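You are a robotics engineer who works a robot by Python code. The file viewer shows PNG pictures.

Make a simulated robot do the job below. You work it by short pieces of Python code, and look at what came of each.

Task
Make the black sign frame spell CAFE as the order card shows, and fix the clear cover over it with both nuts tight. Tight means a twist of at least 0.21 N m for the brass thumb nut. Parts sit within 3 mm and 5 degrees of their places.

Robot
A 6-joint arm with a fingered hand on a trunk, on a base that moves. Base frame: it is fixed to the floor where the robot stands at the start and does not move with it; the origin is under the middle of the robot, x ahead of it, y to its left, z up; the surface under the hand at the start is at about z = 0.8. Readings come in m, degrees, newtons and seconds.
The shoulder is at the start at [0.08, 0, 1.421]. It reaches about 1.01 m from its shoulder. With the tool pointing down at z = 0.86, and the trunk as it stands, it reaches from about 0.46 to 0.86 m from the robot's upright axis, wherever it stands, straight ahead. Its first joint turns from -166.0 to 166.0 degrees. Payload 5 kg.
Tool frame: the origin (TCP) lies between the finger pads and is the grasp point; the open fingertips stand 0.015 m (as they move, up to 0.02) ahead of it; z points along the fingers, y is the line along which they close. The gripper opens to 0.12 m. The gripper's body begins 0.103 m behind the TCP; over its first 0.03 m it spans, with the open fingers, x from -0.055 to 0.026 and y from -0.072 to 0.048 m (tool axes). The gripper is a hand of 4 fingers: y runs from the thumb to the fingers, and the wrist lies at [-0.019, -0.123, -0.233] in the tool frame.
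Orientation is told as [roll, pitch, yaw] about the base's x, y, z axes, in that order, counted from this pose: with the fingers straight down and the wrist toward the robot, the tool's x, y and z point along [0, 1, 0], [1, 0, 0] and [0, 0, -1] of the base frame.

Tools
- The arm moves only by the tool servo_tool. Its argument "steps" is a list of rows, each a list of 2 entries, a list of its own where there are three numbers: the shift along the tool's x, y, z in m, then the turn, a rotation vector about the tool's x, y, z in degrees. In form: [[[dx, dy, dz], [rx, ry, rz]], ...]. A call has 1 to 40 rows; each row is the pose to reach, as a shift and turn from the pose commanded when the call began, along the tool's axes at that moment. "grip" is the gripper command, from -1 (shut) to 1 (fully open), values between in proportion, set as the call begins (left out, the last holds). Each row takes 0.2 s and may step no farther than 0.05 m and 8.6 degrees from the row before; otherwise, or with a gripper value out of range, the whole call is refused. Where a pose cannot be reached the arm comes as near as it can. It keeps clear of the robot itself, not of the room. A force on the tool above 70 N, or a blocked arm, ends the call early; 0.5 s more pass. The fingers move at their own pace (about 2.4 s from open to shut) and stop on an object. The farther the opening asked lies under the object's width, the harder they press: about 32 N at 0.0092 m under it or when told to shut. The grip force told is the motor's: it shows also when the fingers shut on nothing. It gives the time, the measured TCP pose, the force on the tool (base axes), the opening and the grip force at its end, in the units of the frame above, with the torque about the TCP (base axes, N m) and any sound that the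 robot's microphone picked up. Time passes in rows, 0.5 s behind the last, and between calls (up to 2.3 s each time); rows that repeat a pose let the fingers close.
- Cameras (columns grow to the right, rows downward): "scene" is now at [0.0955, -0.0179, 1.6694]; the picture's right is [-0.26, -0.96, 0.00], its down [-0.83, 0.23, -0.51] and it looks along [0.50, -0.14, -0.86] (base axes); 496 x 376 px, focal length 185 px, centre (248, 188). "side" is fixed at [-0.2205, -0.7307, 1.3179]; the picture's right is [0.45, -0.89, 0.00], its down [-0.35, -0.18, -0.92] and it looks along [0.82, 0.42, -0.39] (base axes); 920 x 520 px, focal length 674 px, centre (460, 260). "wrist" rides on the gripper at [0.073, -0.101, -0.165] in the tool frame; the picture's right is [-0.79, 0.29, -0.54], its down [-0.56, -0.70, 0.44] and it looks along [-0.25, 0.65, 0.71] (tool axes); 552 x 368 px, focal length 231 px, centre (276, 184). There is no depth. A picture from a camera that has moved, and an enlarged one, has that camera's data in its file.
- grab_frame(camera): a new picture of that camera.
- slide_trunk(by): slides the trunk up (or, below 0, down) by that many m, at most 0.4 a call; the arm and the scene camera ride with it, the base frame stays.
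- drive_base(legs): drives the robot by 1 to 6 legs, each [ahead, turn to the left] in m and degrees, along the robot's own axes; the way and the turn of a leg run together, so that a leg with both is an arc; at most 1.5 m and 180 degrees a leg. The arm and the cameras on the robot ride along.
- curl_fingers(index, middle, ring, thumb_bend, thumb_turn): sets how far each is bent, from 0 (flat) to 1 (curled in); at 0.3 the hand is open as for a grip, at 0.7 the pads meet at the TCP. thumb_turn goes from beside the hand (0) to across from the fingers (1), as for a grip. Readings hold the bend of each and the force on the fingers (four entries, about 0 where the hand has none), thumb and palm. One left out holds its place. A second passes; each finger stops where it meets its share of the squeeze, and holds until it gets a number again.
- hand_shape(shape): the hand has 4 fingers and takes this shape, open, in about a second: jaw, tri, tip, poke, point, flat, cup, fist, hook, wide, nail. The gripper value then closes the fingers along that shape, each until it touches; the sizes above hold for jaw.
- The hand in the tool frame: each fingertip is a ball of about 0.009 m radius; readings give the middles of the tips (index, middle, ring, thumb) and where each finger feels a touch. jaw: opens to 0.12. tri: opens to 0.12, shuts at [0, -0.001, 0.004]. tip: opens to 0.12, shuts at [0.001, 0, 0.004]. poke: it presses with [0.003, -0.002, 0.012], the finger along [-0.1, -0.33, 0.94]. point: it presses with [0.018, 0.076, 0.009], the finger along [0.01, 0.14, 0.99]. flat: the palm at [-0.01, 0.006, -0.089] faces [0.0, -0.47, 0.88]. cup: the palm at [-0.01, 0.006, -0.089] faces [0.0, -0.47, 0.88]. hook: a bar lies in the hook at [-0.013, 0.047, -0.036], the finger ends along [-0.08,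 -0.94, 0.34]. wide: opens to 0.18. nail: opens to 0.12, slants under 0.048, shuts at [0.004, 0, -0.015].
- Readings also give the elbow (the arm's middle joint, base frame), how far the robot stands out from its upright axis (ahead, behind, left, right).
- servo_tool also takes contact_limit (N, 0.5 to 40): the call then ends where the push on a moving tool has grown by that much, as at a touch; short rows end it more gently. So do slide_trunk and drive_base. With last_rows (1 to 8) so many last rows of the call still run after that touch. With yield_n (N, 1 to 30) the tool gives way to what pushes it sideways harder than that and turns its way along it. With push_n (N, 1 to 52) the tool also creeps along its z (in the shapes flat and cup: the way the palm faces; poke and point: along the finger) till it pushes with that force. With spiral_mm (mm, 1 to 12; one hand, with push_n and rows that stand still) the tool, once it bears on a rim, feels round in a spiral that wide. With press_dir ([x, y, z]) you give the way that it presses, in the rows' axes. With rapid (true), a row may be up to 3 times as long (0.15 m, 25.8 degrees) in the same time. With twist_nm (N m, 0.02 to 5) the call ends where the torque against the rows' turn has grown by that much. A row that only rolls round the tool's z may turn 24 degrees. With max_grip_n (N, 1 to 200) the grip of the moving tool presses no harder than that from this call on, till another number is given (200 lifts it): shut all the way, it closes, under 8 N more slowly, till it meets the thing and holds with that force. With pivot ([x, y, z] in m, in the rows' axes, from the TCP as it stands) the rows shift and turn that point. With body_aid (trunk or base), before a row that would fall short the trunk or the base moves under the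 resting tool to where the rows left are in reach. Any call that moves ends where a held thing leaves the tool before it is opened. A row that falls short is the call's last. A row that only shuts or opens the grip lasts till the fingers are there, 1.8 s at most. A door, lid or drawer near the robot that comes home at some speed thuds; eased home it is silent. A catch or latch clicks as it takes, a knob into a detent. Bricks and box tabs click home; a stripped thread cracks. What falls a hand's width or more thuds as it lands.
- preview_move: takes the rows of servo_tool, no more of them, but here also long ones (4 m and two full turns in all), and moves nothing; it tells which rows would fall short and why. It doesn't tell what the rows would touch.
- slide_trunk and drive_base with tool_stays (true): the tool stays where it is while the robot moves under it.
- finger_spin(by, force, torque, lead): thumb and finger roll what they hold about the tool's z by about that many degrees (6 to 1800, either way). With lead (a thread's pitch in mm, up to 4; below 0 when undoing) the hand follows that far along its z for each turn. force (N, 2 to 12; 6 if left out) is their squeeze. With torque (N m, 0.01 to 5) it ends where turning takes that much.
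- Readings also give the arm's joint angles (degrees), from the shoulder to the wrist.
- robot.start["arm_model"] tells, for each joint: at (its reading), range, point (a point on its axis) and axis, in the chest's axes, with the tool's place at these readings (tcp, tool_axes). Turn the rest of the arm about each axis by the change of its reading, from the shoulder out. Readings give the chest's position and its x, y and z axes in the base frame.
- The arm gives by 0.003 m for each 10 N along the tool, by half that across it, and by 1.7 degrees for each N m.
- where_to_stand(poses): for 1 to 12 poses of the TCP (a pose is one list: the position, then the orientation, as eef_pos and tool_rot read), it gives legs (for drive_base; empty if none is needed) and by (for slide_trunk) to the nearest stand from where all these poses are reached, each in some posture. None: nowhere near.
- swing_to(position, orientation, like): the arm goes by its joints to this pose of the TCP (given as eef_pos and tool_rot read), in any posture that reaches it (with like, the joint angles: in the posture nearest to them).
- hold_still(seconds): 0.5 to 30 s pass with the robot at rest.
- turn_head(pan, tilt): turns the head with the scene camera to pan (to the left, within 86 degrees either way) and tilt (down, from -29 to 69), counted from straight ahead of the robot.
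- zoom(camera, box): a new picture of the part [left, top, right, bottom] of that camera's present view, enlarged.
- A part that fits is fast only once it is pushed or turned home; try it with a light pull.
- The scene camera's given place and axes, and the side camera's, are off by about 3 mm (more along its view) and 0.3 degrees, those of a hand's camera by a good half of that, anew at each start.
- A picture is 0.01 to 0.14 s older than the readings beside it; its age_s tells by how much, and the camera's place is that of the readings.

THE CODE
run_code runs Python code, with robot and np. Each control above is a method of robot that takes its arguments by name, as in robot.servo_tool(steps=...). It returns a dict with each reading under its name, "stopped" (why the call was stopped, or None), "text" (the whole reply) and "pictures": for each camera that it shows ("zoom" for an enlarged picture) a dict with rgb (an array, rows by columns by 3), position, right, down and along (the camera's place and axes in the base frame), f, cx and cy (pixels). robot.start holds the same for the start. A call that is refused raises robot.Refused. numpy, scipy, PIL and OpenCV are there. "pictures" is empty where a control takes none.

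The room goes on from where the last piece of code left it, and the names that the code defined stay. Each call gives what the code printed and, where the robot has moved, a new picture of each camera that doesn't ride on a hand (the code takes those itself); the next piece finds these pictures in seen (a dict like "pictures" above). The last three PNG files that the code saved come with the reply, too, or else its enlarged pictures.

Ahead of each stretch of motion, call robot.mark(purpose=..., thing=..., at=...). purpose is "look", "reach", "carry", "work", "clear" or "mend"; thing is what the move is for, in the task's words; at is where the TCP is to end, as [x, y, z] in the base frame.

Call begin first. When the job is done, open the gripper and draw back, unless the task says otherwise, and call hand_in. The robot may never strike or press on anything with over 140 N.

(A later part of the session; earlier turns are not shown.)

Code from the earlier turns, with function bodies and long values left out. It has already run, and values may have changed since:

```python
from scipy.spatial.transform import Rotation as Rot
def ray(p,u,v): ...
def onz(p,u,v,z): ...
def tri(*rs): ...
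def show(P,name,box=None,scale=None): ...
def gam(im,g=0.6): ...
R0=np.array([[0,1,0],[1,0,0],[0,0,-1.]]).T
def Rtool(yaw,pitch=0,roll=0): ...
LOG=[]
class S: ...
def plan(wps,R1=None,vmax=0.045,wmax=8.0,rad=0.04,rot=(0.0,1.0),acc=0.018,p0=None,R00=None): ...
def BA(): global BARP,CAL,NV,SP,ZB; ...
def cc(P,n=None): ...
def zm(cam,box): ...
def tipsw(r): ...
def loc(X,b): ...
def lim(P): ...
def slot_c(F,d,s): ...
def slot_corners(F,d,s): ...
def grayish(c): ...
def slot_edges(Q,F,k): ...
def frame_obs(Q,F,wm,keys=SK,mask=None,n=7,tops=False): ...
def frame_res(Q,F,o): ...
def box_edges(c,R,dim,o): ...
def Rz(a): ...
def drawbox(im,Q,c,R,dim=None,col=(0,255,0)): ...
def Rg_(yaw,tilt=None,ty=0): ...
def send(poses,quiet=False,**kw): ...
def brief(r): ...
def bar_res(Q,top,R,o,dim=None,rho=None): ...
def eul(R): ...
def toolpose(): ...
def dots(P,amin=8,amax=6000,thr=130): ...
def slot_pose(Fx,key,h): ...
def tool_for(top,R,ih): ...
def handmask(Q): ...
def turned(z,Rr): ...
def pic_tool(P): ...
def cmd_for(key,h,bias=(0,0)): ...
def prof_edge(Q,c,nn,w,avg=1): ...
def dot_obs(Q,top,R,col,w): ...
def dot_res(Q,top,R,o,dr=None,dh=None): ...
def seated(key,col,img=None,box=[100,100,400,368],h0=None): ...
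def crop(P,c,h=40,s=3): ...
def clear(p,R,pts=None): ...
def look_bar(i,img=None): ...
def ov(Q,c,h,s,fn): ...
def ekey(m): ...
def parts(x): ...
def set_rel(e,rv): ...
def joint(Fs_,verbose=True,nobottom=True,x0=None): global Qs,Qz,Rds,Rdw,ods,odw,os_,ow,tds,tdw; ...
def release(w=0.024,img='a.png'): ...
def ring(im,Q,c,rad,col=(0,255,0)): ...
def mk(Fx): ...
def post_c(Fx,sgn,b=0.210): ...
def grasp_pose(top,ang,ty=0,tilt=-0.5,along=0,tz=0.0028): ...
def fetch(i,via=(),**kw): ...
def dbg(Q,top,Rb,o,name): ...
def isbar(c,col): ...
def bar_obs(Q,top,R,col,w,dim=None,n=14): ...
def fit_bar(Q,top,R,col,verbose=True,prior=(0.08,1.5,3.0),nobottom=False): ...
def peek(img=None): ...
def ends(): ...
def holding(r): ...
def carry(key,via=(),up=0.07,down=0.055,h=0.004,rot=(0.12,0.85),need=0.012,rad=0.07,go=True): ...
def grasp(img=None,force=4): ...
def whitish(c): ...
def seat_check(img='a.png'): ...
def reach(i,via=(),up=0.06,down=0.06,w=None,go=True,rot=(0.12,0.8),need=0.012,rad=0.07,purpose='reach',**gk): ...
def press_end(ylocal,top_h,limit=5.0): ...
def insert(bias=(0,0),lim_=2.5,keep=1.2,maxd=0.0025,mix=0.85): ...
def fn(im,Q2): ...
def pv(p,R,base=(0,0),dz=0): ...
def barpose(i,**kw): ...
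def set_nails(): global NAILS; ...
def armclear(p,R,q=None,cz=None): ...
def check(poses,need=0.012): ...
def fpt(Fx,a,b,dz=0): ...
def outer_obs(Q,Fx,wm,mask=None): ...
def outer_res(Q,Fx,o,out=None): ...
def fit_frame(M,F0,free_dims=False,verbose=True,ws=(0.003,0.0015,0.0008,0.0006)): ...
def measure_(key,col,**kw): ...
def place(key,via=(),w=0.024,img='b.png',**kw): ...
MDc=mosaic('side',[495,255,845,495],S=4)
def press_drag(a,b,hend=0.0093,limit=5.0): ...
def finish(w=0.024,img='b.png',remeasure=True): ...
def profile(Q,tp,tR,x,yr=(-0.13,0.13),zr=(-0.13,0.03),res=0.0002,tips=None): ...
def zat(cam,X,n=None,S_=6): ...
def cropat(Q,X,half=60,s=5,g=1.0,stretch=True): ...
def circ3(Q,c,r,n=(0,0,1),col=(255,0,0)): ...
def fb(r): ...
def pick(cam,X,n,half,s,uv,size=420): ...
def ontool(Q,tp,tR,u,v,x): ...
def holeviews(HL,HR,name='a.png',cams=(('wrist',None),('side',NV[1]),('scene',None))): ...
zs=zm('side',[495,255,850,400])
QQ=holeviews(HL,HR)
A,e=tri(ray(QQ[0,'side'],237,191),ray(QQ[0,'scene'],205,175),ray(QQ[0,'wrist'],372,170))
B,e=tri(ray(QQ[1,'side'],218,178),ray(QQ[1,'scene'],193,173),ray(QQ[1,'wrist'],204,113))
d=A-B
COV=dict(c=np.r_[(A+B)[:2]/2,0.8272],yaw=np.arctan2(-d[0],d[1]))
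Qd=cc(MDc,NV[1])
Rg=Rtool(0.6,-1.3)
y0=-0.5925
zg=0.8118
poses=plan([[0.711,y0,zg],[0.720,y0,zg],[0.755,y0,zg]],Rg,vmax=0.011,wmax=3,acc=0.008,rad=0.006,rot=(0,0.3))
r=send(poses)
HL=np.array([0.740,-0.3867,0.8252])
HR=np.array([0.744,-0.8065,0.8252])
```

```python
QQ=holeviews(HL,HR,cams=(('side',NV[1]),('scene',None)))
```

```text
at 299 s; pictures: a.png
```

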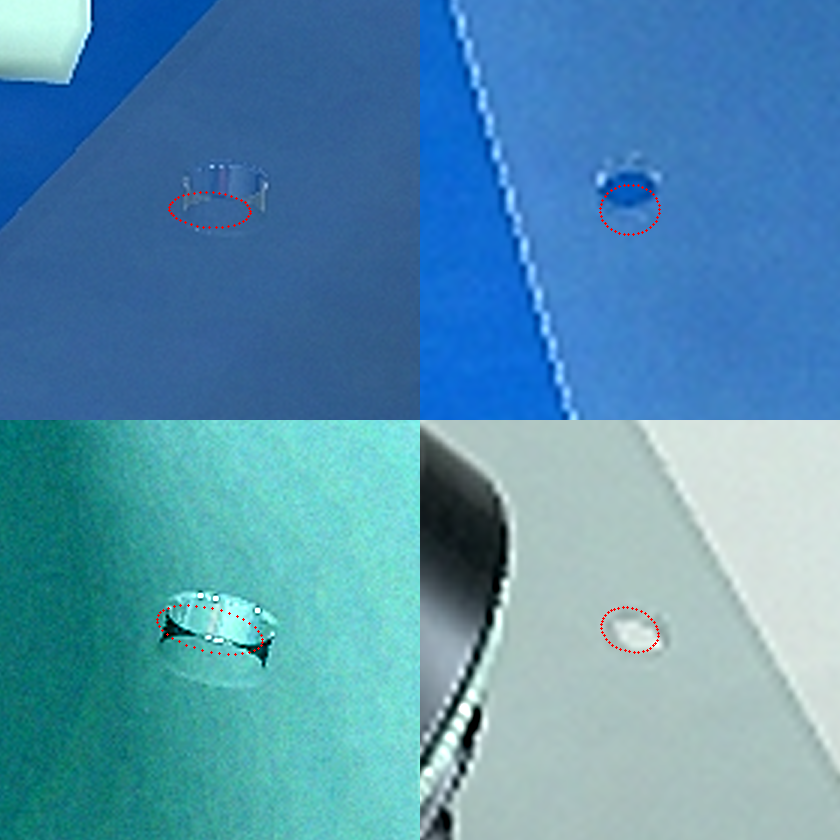

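```python
A,e=tri(ray(QQ[0,'side'],225,197),ray(QQ[0,'scene'],209,189));print(A,e)
B,e=tri(ray(QQ[1,'side'],217,219),ray(QQ[1,'scene'],215,214));print(B,e)
d=A-B;COV=dict(c=np.r_[(A+B)[:2]/2,0.8272],yaw=np.arctan2(-d[0],d[1]));print(COV['c'],np.degrees(COV['yaw']))
pg=np.array([COV['c'][0]+0.075-0.0843,COV['c'][1]+0.0050,0.8116]);Rg=Rtool(np.degrees(COV['yaw'])+0.2,-1.3)
poses=plan([pg],Rg,vmax=0.012,acc=0.008);assert check(poses);print(pg)
robot.mark(purpose='mend',thing='clear cover',at=list(map(float,pg)))
r=send(poses);assert not r['stopped']
r=send([(S.p,S.R)]*4,grip=-1,max_grip_n=200);fb(r)
def thumbview(name='a.png'):
    zw=zm('wrist',[190,260,352,368]);show(gam(zw['rgb'],0.8),name,scale=1.6);return zw
zw=thumbview();zs=zm('side',[580,280,733,367]);show(zs['rgb'],'b.png')
```

```text
[ 0.7429 -0.3872  0.8255] [0.00011329549954888883, 0.000113295499549093]
[ 0.7434 -0.8071  0.8248] [7.367898779832887e-06, 7.367898779615463e-06]
[ 0.7431 -0.5971  0.8272] 0.07858568884950305
rows 3 ik 0.0000 forearm-card 0.223 hand-card 0.277 cam j6min -66 j4min 70 dq 1 every row is in reach
[ 0.7338 -0.5921  0.8116]
t 299.4 pos [0.734, -0.5931, 0.8116] rot [0.1, -1.2, 0.6] F [-0.5, 0.2, -0.6] w 0.1792 gf 0.1 ff [0.1, 0.0, 0.1, 0.0, 0.0, 0.0] err [ 0.2 -1.   0. ] cz 1.4147  
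t 301.3 pos [0.7344, -0.5933, 0.8118] rot [0.1, -1.1, 0.6] F [0.69, -0.27, 0.51] w 0.1657 gf 22.7 ff [0.1, 0.0, 0.7, 0.1, 0.2, 0.1] err [ 0.6 -1.2  0.2] cz 1.4147 [None, None, [-0.0364, 0.083, -0.0151], None] 
{'time_s': 301.3, 'eef_pos': [0.7344, -0.5933, 0.8118], 'tool_rot': [0.1, -1.1, 0.6], 'force': [0.6, 0.0, 0.7], 'mean force': [0.69, -0.27, 0.51], 'torque': [-0.01, -0.02, 0.0], 'gripper_width': 0.1657, 'grip_force': 22.7, 'bend': [0.18, 0.2, 0.18, 0.03, 1.0], 'finger forces': [0.1, 0.0, 0.7, 0.1, 0.2, 0.1], 'fingertips': [[0.0082, 0.0929, -0.0142], [-0.0144, 0.0916, -0.0115], [-0.0362, 0.0907, -0.0138], [-0.0008, -0.0885, -0.0077]], 'touch': [None, None, [-0.0364, 0.083, -0.0151], None], 'stopped': None}
at 301 s; pictures: scene, side, a.png, b.png
```

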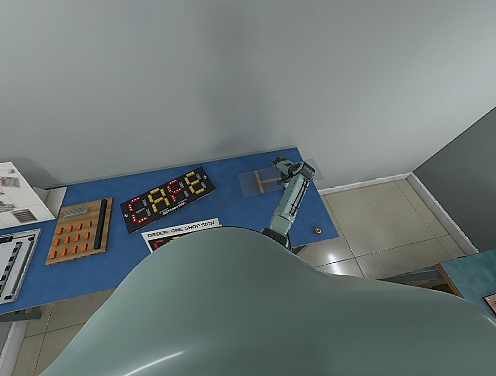

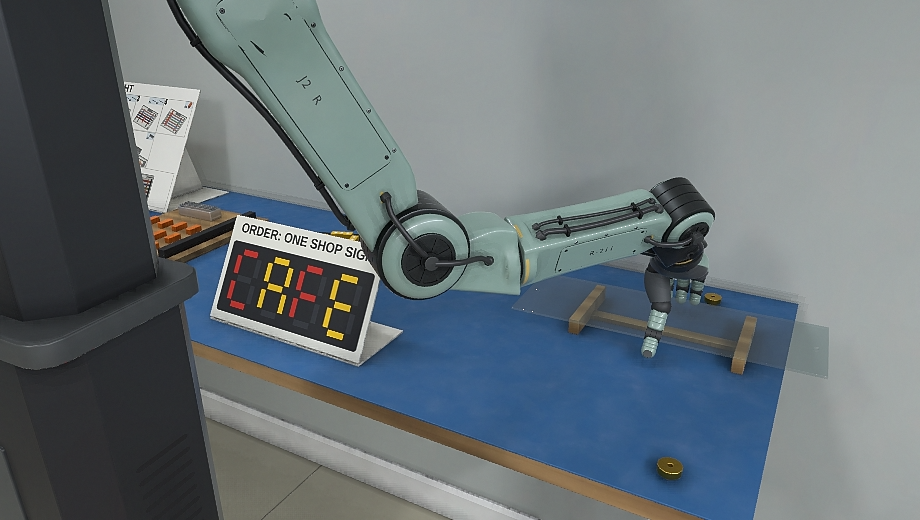

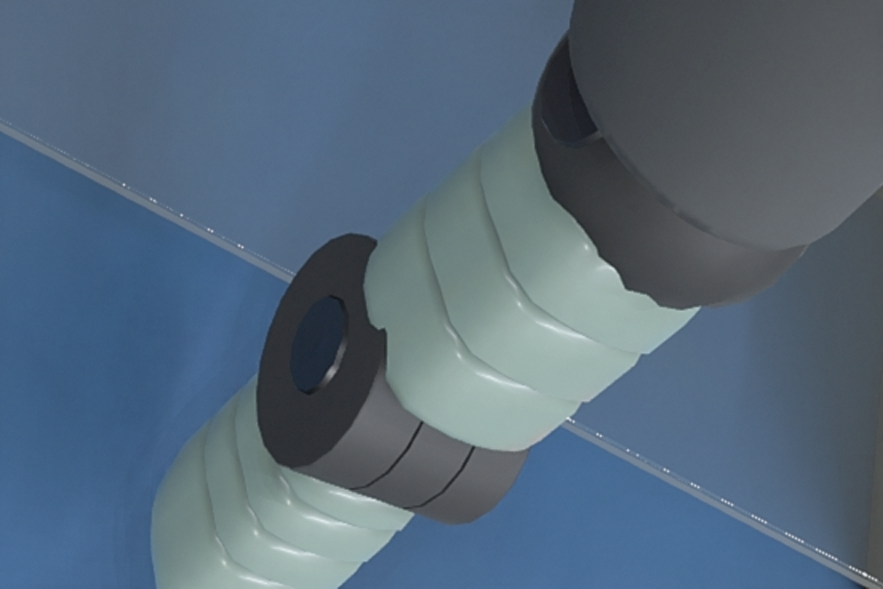

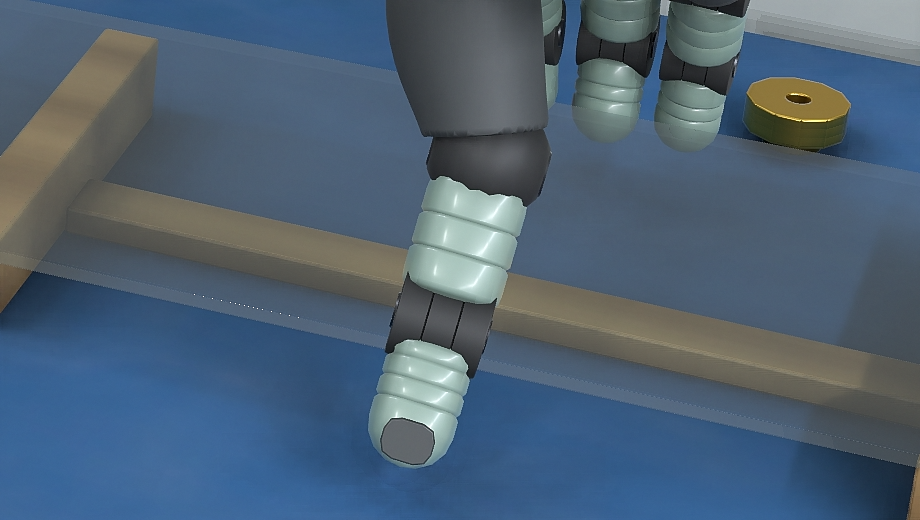

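```python
r=robot.hold_still(seconds=1.5);S.r=r;fb(r)
zw=thumbview();zs=zm('side',[580,280,733,367]);show(zs['rgb'],'b.png')
```

```text
{'time_s': 302.8, 'eef_pos': [0.7344, -0.5934, 0.8126], 'tool_rot': [0.1, -1.3, 0.6], 'force': [1.2, 0.8, 2.1], 'mean force': [0.65, 0.07, 2.4], 'torque': [-0.01, -0.12, -0.03], 'gripper_width': 0.1605, 'grip_force': 31.8, 'bend': [0.21, 0.21, 0.2, 0.0, 1.0], 'finger forces': [14.5, 8.0, 5.7, 0.0, 26.1, 0.0], 'fingertips': [[0.0075, 0.0892, -0.0112], [-0.0143, 0.0885, -0.0097], [-0.0364, 0.0889, -0.0122], [0.0013, -0.0785, -0.0045]], 'touch': [[0.0083, 0.0836, -0.0151], [-0.0139, 0.0834, -0.0116], [-0.0358, 0.082, -0.0136], [-0.0011, -0.067, -0.0186]], 'stopped': None}
at 303 s; pictures: scene, side, a.png, b.png
```

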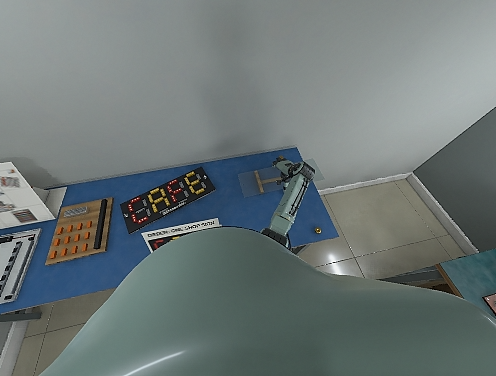

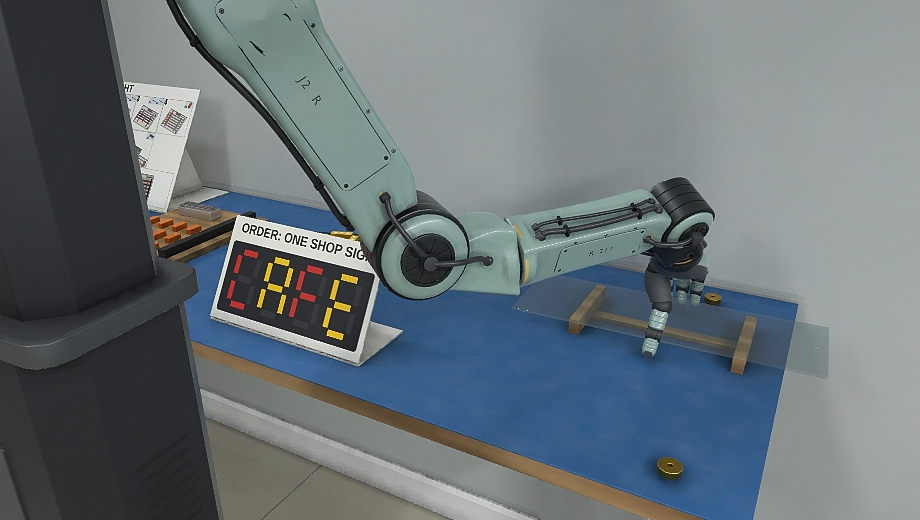

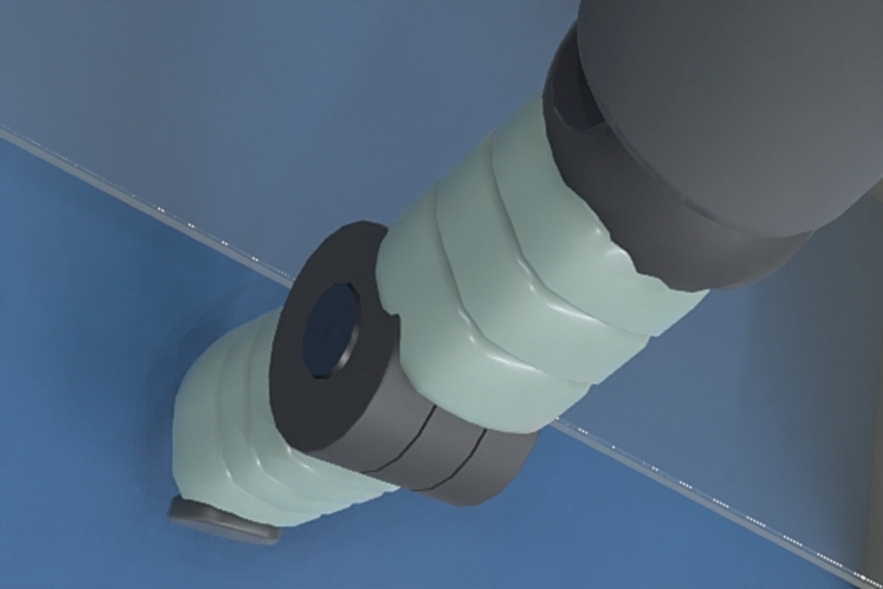

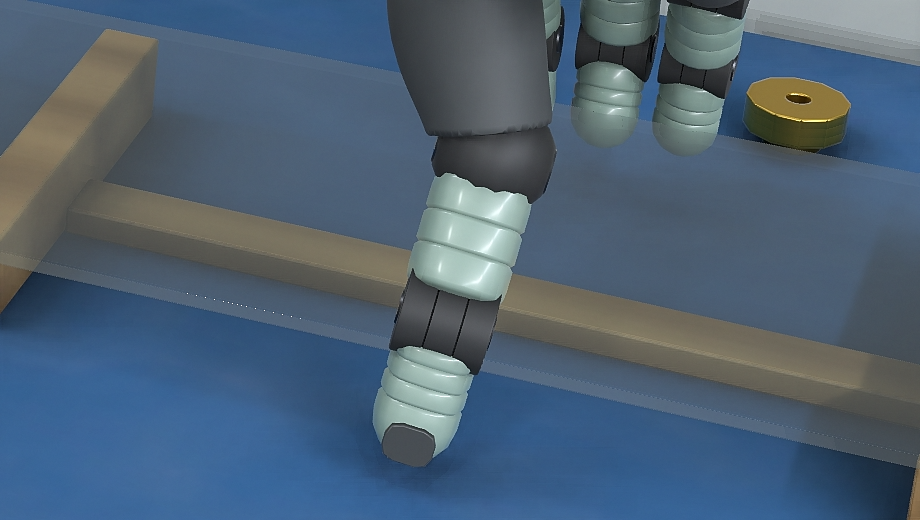

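```python
robot.mark(purpose='carry',thing='clear cover',at=[0.77,0.01,0.84])
r=send([(S.p+[0,0,z_],S.R) for z_ in (0.001,0.002,0.003,0.004,0.004,0.004)]);fb(r)
zw=thumbview();zs=zm('side',[580,280,733,367]);show(zs['rgb'],'b.png')
```

```text
t 304.2 pos [0.7339, -0.5926, 0.8147] rot [0.2, -1.0, 0.6] F [-0.23, 0.27, -2.71] w 0.1605 gf 32.0 ff [13.0, 7.3, 5.3, 0.0, 24.3, 0.0] err [ 0.1 -0.5 -0.9] cz 1.4152 [[0.0072, 0.0802, -0.0126], [-0.0143, 0.081, -0.0097], [-0.0347, 0.081, -0.0129], [-0.0017, -0.0688, -0.0164]] 
{'time_s': 304.2, 'eef_pos': [0.7339, -0.5926, 0.8147], 'tool_rot': [0.2, -1.0, 0.6], 'force': [-0.4, -0.3, -2.3], 'mean force': [-0.23, 0.27, -2.71], 'torque': [0.04, 0.06, 0.04], 'gripper_width': 0.1605, 'grip_force': 32.0, 'bend': [0.22, 0.22, 0.2, 0.0, 1.0], 'finger forces': [13.0, 7.3, 5.3, 0.0, 24.3, 0.0], 'fingertips': [[0.0088, 0.0871, -0.0107], [-0.0142, 0.0882, -0.0102], [-0.0347, 0.0871, -0.0127], [-0.0006, -0.0804, -0.0044]], 'touch': [[0.0072, 0.0802, -0.0126], [-0.0143, 0.081, -0.0097], [-0.0347, 0.081, -0.0129], [-0.0017, -0.0688, -0.0164]], 'stopped': None}
at 304 s; pictures: scene, side, a.png, b.png
```

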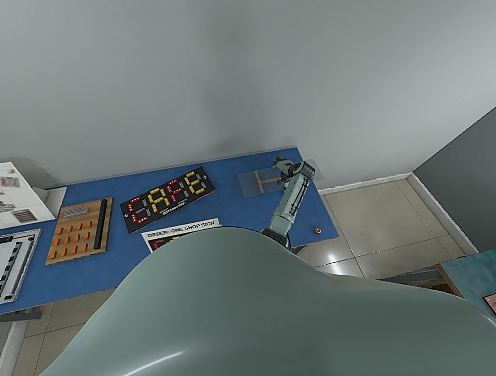

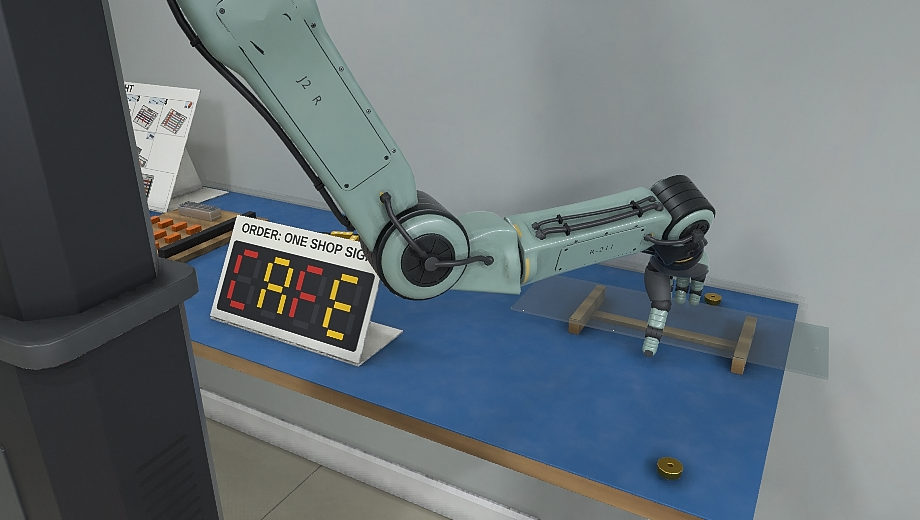

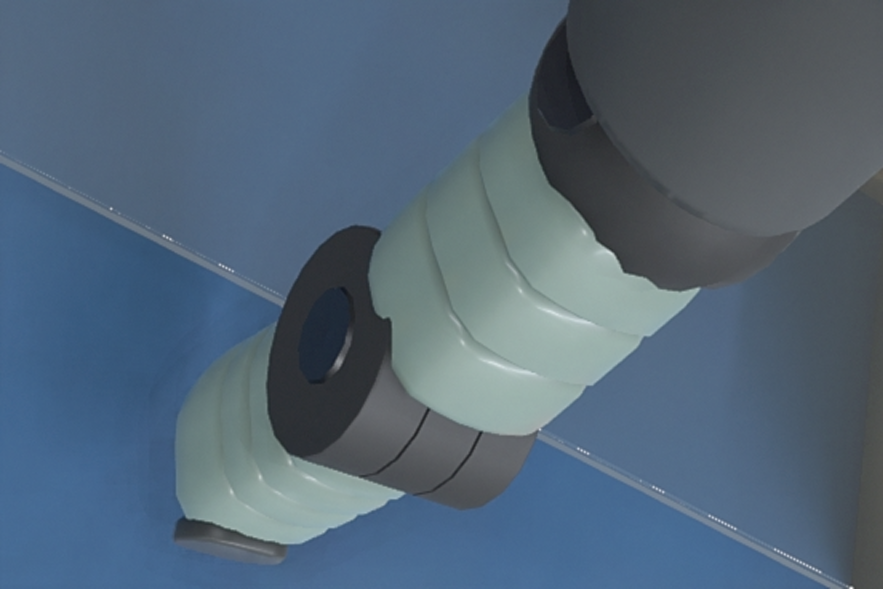

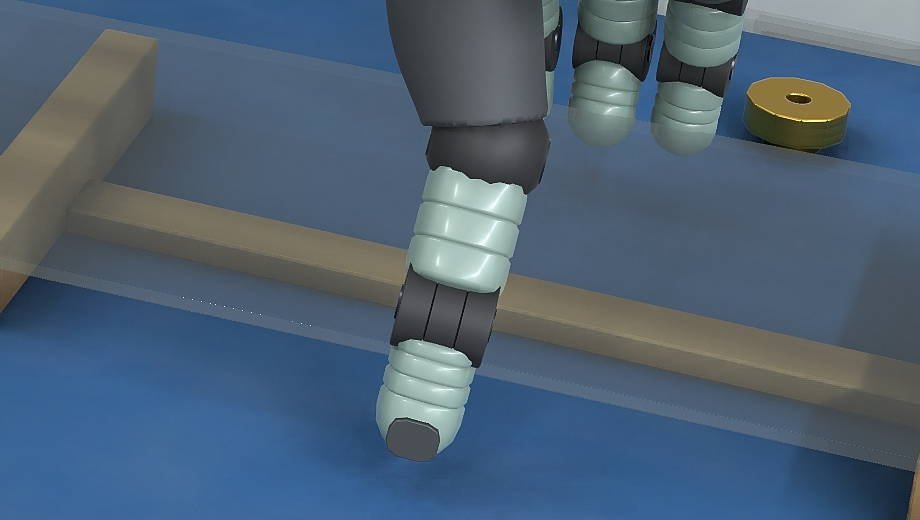

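```python
r=robot.hold_still(seconds=1.0);S.r=r;fb(r)
r=robot.hold_still(seconds=1.0);S.r=r;fb(r)
zw=thumbview();zs=zm('side',[580,280,733,367]);show(zs['rgb'],'b.png')
```

```text
{'time_s': 305.2, 'eef_pos': [0.7341, -0.5926, 0.8148], 'tool_rot': [0.2, -1.0, 0.6], 'force': [1.0, 0.0, -3.0], 'mean force': [0.14, 0.17, -2.5], 'torque': [0.02, 0.06, -0.01], 'gripper_width': 0.1597, 'grip_force': 32.4, 'bend': [0.22, 0.22, 0.21, 0.0, 1.0], 'finger forces': [13.0, 7.1, 5.2, 0.1, 23.9, 0.0], 'fingertips': [[0.0088, 0.0871, -0.0107], [-0.0143, 0.0871, -0.0095], [-0.0357, 0.0876, -0.0117], [-0.0006, -0.0804, -0.0044]], 'touch': [[0.0077, 0.0809, -0.0125], [-0.0143, 0.0803, -0.0095], [-0.0363, 0.0806, -0.0133], [-0.0019, -0.069, -0.0156]], 'stopped': None}
{'time_s': 306.2, 'eef_pos': [0.7341, -0.5927, 0.8147], 'tool_rot': [0.2, -1.0, 0.6], 'force': [-0.2, 1.2, -3.2], 'mean force': [0.21, 0.32, -2.5], 'torque': [0.01, 0.05, -0.01], 'gripper_width': 0.1595, 'grip_force': 32.1, 'bend': [0.22, 0.22, 0.21, 0.0, 1.0], 'finger forces': [12.8, 6.7, 5.4, 0.0, 23.1, 0.1], 'fingertips': [[0.0079, 0.0869, -0.0098], [-0.0143, 0.0871, -0.0095], [-0.0357, 0.0876, -0.0117], [-0.0006, -0.0804, -0.0044]], 'touch': [[0.0081, 0.0809, -0.0121], [-0.0141, 0.0813, -0.0091], [-0.0366, 0.0804, -0.0119], [-0.0012, -0.0681, -0.0156]], 'stopped': None}
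at 306 s; pictures: scene, side, a.png, b.png
```

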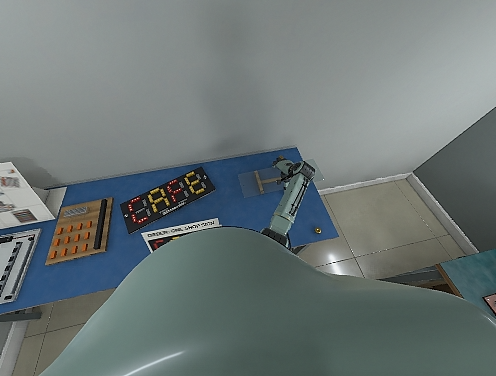

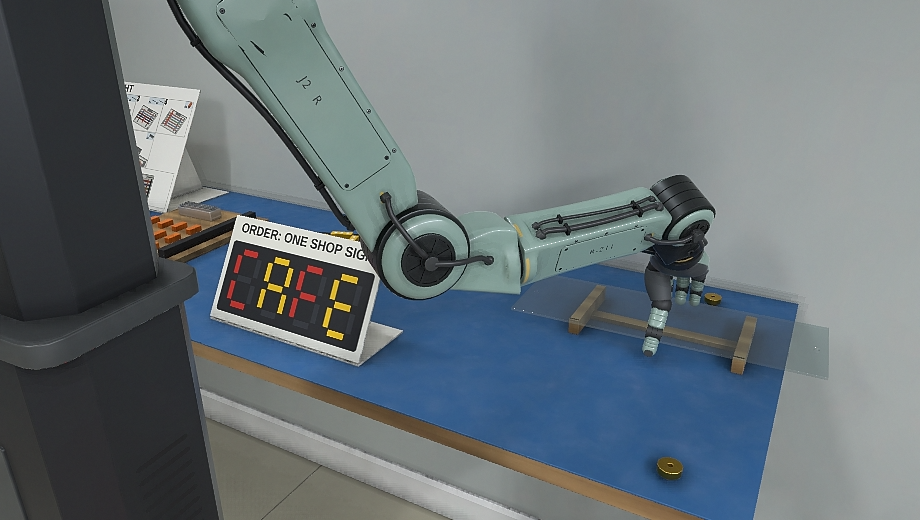

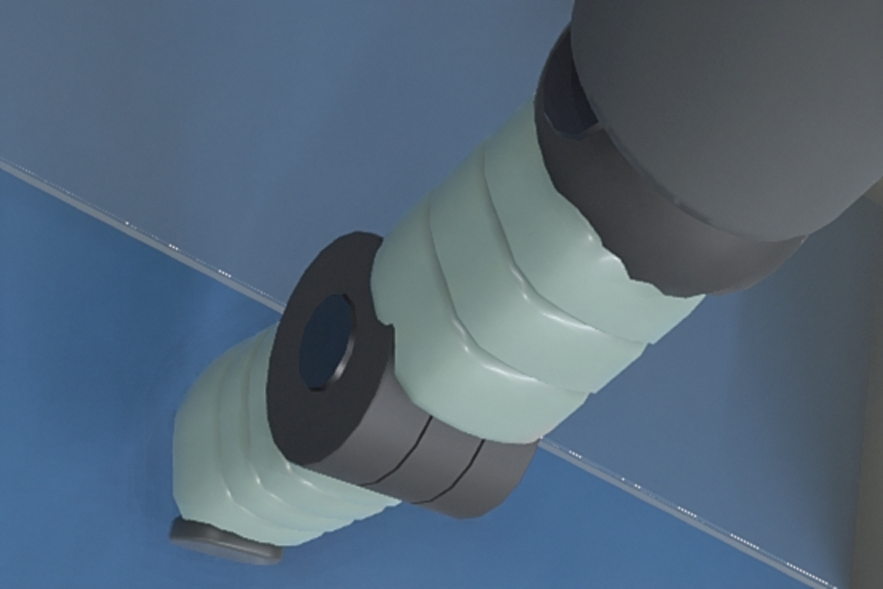

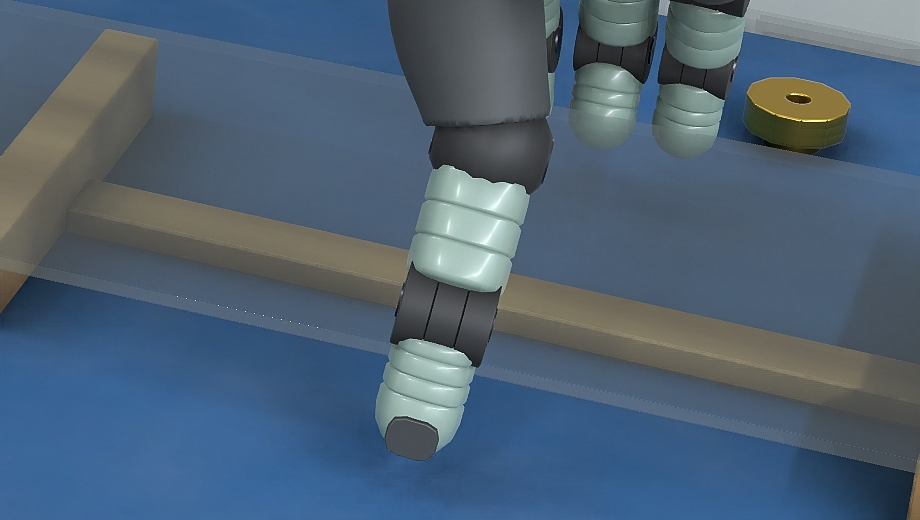

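```python
zs0=zs
r=send([(S.p+[0,0,z_],S.R) for z_ in (0.001,0.002,0.003,0.004,0.004)]);fb(r)
zw=thumbview();zs=zm('side',[580,280,733,367]);show(zs['rgb'],'b.png')
```

```text
t 307.3 pos [0.7333, -0.5926, 0.8179] rot [0.2, -1.0, 0.6] F [-1.1, 0.6, -3.4] w 0.1573 gf 31.7 ff [14.4, 7.2, 5.1, 0.1, 25.2, 0.0] err [-0.5 -0.5 -1.7] cz 1.4152 [[0.0081, 0.0803, -0.0109], [-0.0137, 0.0796, -0.0071], [-0.0349, 0.0788, -0.0124], [-0.0012, -0.07, -0.0134]] 
{'time_s': 307.3, 'eef_pos': [0.7333, -0.5926, 0.8179], 'tool_rot': [0.2, -1.0, 0.6], 'force': [-1.1, 0.6, -3.4], 'mean force': None, 'torque': [-0.01, -0.01, 0.02], 'gripper_width': 0.1573, 'grip_force': 31.7, 'bend': [0.23, 0.23, 0.21, 0.0, 1.0], 'finger forces': [14.4, 7.2, 5.1, 0.1, 25.2, 0.0], 'fingertips': [[0.0085, 0.0862, -0.0087], [-0.014, 0.0857, -0.0086], [-0.0351, 0.0849, -0.0108], [0.001, -0.0804, -0.0043]], 'touch': [[0.0081, 0.0803, -0.0109], [-0.0137, 0.0796, -0.0071], [-0.0349, 0.0788, -0.0124], [-0.0012, -0.07, -0.0134]], 'stopped': None}
at 307 s; pictures: scene, side, a.png, b.png
```

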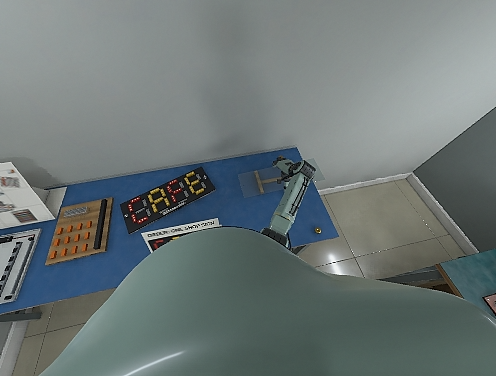

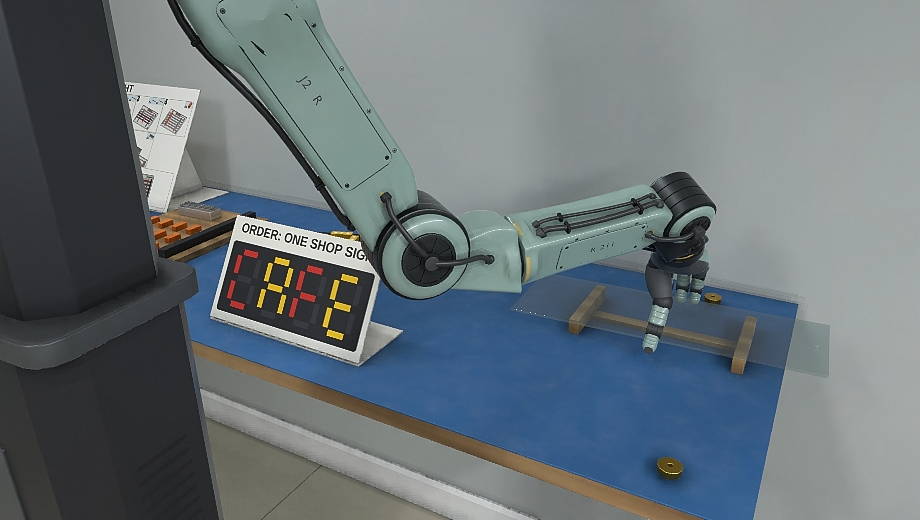

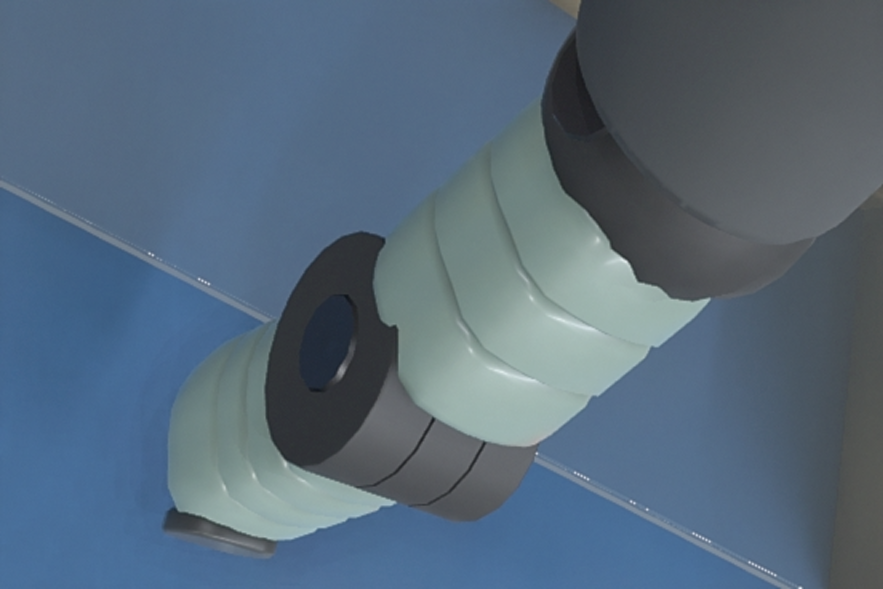

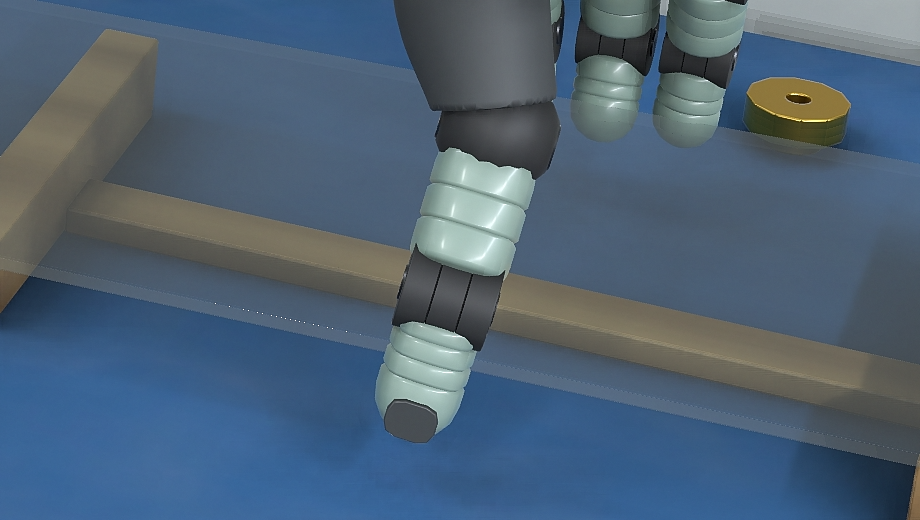

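```python
HL=np.array([0.739,-0.3872,0.8265]);HR=np.array([0.739,-0.8071,0.8275])
QQ=holeviews(HL,HR,cams=(('side',NV[1]),('scene',None)))
ims=[]
for X in ([0.6742,-0.4725,0.8232],[0.8148,-0.476,0.8232],[0.6667,-0.7116,0.8232],[0.8087,-0.716,0.8232]):
    Q=cropat(zat('side',X,NV[1]),X,half=70,s=3,stretch=True);ims.append(Q['rgb'])
show(np.vstack([np.hstack(ims[:2]),np.hstack(ims[2:])]),'b.png')
```

```text
at 307 s; pictures: a.png, b.png
```

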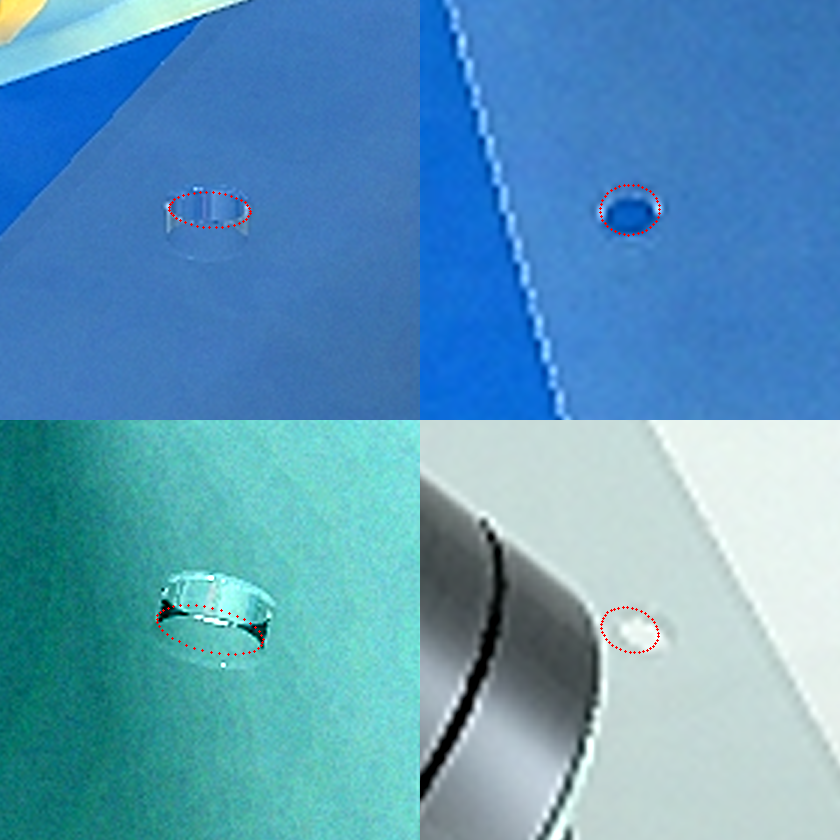

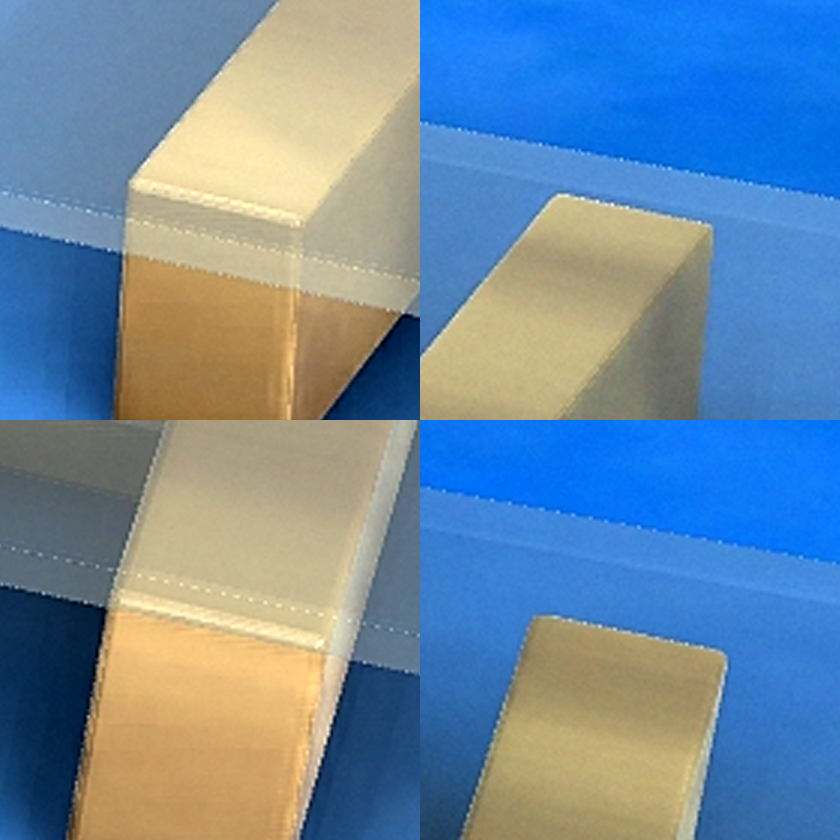

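```python
A,e=tri(ray(QQ[0,'side'],208,223),ray(QQ[0,'scene'],210,215));print(A,e)
B,e=tri(ray(QQ[1,'side'],214,199),ray(QQ[1,'scene'],216,212));print(B,e)
for X,uv,sg in (([0.6742,-0.4725,0.8232],(210,274),-1),([0.8148,-0.476,0.8232],(210,192),1),([0.6667,-0.7116,0.8232],(210,211),-1),([0.8087,-0.716,0.8232],(210,142),1)):
    Q=cropat(zat('side',X,NV[1]),X,half=70,s=3);o,d=ray(Q,*uv);xe=A[0]+(B[0]-A[0])*(X[1]-A[1])/(B[1]-A[1])+sg*0.075
    print('bottom edge',np.round(o+d*(xe-o[0])/d[0],4))
```

```text
[ 0.739  -0.3871  0.8252] [8.095986424991944e-05, 8.095986425000401e-05]
[ 0.7377 -0.807   0.8291] [0.00018919418143974862, 0.00018919418143977806]
bottom edge [ 0.6638 -0.4759  0.8229]
bottom edge [ 0.8137 -0.4761  0.8256]
bottom edge [ 0.663  -0.7117  0.8252]
bottom edge [ 0.813  -0.7149  0.8276]
at 307 s; pictures: 1582_zoom.png, 1584_zoom.png, 1586_zoom.png
```

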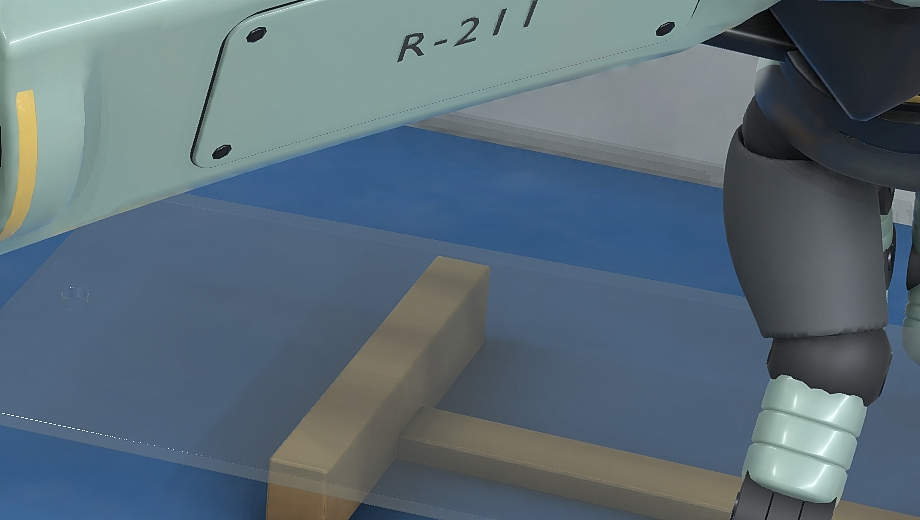

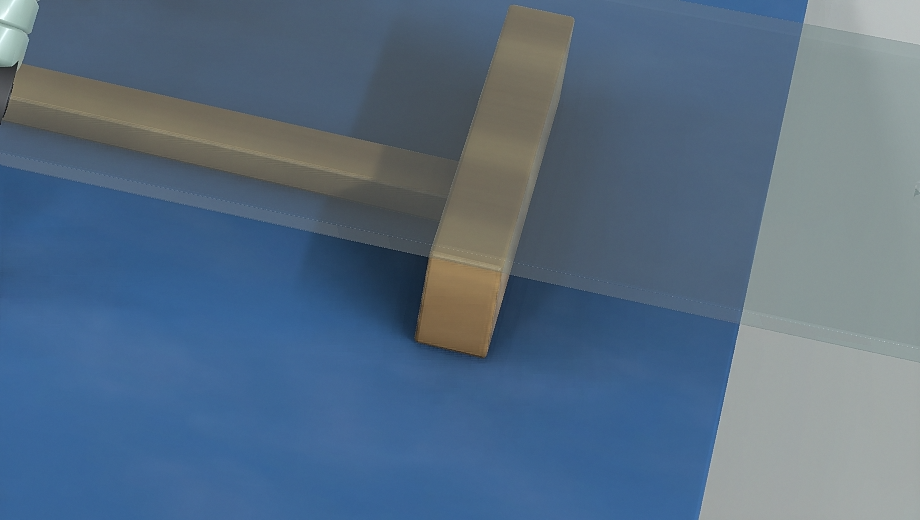

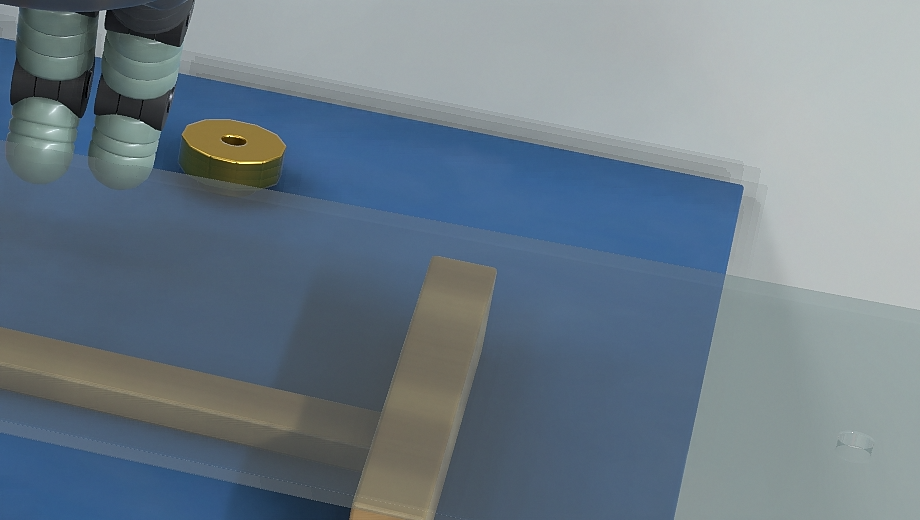

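```python
def about(p,R,Pt,ang,axis=(1,0,0)):
    """turn the tool about its own axis through the tool point Pt"""
    R1=R@Rot.from_rotvec(np.array(axis,float)*np.radians(ang)).as_matrix();Pt=np.array(Pt)
    return p+R@Pt-R1@Pt,R1
Pf=[0,0.080,-0.010]
p1,R1=about(S.p,S.R,Pf,-5.3);print((p1+R1@[0,-0.08,0])-(S.p+S.R@[0,-0.08,0]),(p1+R1@Pf)-(S.p+S.R@Pf))
sg=-1 if ((p1+R1@[0,-0.08,0])-(S.p+S.R@[0,-0.08,0]))[2]<0 else 1
poses=[about(S.p,S.R,Pf,sg*a) for a in (0.8,1.9,3.1,4.3,5.3)]
poses=[(p_-[0,0,0.002*k/5],R_) for k,(p_,R_) in enumerate(poses,1)]
assert check(poses)
robot.mark(purpose='mend',thing='clear cover',at=list(map(float,poses[-1][0])))
r=send(poses);fb(r)
zw=thumbview();zs=zm('side',[580,285,733,372]);show(zs['rgb'],'b.png')
```

```text
[ 0.0019  0.     -0.0147] [0. 0. 0.]
rows 5 ik 0.0000 forearm-card 0.226 hand-card 0.273 cam j6min -67 j4min 73 dq 1 every row is in reach
t 308.5 pos [0.7346, -0.5933, 0.8178] rot [-0.2, -5.1, 0.6] F [-0.3, 1.1, 14.5] w 0.1565 gf 31.7 ff [13.4, 6.7, 5.9, 0.0, 28.7, 0.0] err [-0.7 -1.2  7.5] cz 1.4134 [[0.0079, 0.0795, -0.0107], [-0.0141, 0.0788, -0.0076], [-0.0361, 0.0791, -0.0106], [-0.0012, -0.0717, -0.0162]] 
{'time_s': 308.5, 'eef_pos': [0.7346, -0.5933, 0.8178], 'tool_rot': [-0.2, -5.1, 0.6], 'force': [-0.3, 1.1, 14.5], 'mean force': None, 'torque': [-0.03, 1.09, 0.01], 'gripper_width': 0.1565, 'grip_force': 31.7, 'bend': [0.23, 0.23, 0.22, 0.0, 1.0], 'finger forces': [13.4, 6.7, 5.9, 0.0, 28.7, 0.0], 'fingertips': [[0.0083, 0.085, -0.009], [-0.0143, 0.0846, -0.0074], [-0.0363, 0.0851, -0.0095], [0.0003, -0.0816, -0.0054]], 'touch': [[0.0079, 0.0795, -0.0107], [-0.0141, 0.0788, -0.0076], [-0.0361, 0.0791, -0.0106], [-0.0012, -0.0717, -0.0162]], 'stopped': None}
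at 309 s; pictures: scene, side, a.png, b.png
```

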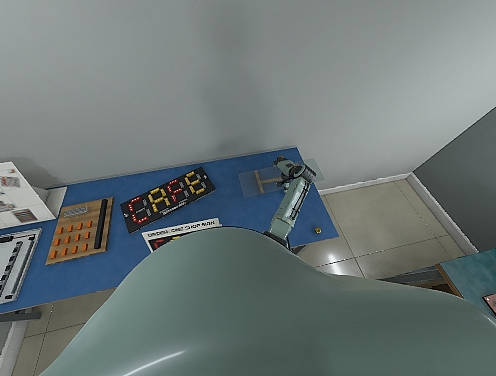

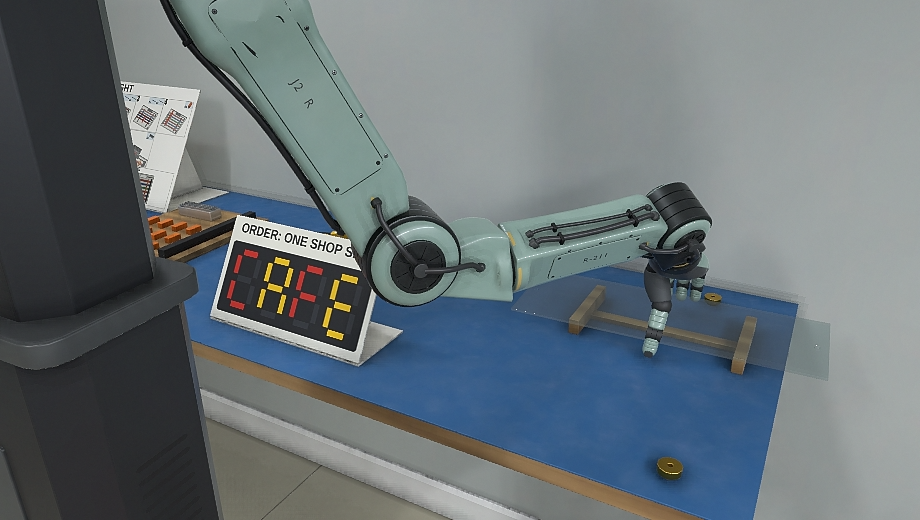

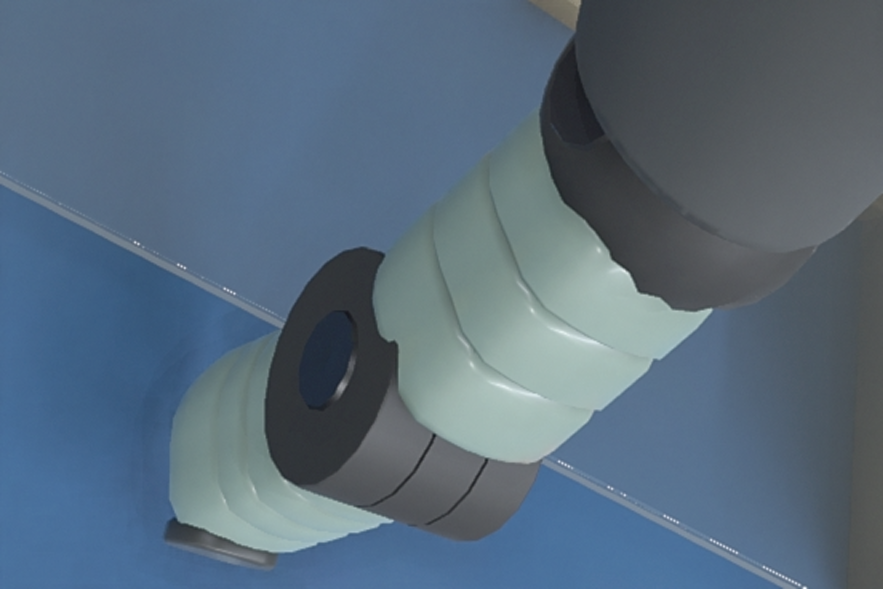

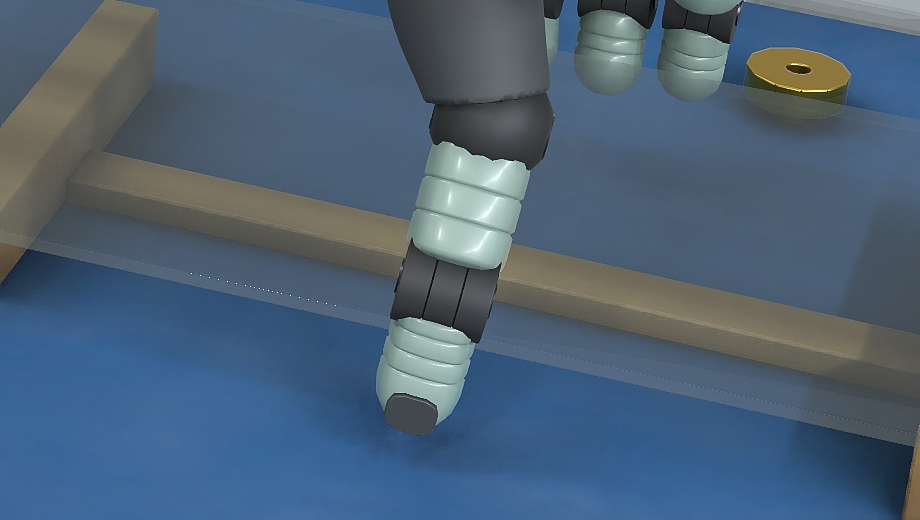

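```python
r=send([(S.p-[0,0,z_],S.R) for z_ in (0.0015,0.0035,0.0055,0.0072)]);fb(r)
zw=thumbview();zs=zm('side',[580,285,733,372]);show(zs['rgb'],'b.png')
```

```text
t 309.6 pos [0.7349, -0.5946, 0.8142] rot [-0.3, -4.4, 0.6] F [-1.5, 1.0, 18.6] w 0.156 gf 31.8 ff [15.4, 8.1, 5.8, 0.0, 33.8, 0.1] err [-0.4 -2.5 11.1] cz 1.4133 [[0.0081, 0.0806, -0.0117], [-0.0143, 0.0797, -0.008], [-0.0363, 0.0792, -0.0112], [-0.001, -0.0702, -0.0194]] 
{'time_s': 309.6, 'eef_pos': [0.7349, -0.5946, 0.8142], 'tool_rot': [-0.3, -4.4, 0.6], 'force': [-1.5, 1.0, 18.6], 'mean force': None, 'torque': [0.01, 1.32, 0.16], 'gripper_width': 0.156, 'grip_force': 31.8, 'bend': [0.23, 0.23, 0.21, 0.0, 1.0], 'finger forces': [15.4, 8.1, 5.8, 0.0, 33.8, 0.1], 'fingertips': [[0.0085, 0.0861, -0.009], [-0.014, 0.086, -0.0076], [-0.0368, 0.0859, -0.0095], [0.001, -0.0805, -0.0045]], 'touch': [[0.0081, 0.0806, -0.0117], [-0.0143, 0.0797, -0.008], [-0.0363, 0.0792, -0.0112], [-0.001, -0.0702, -0.0194]], 'stopped': None}
at 310 s; pictures: scene, side, a.png, b.png
```

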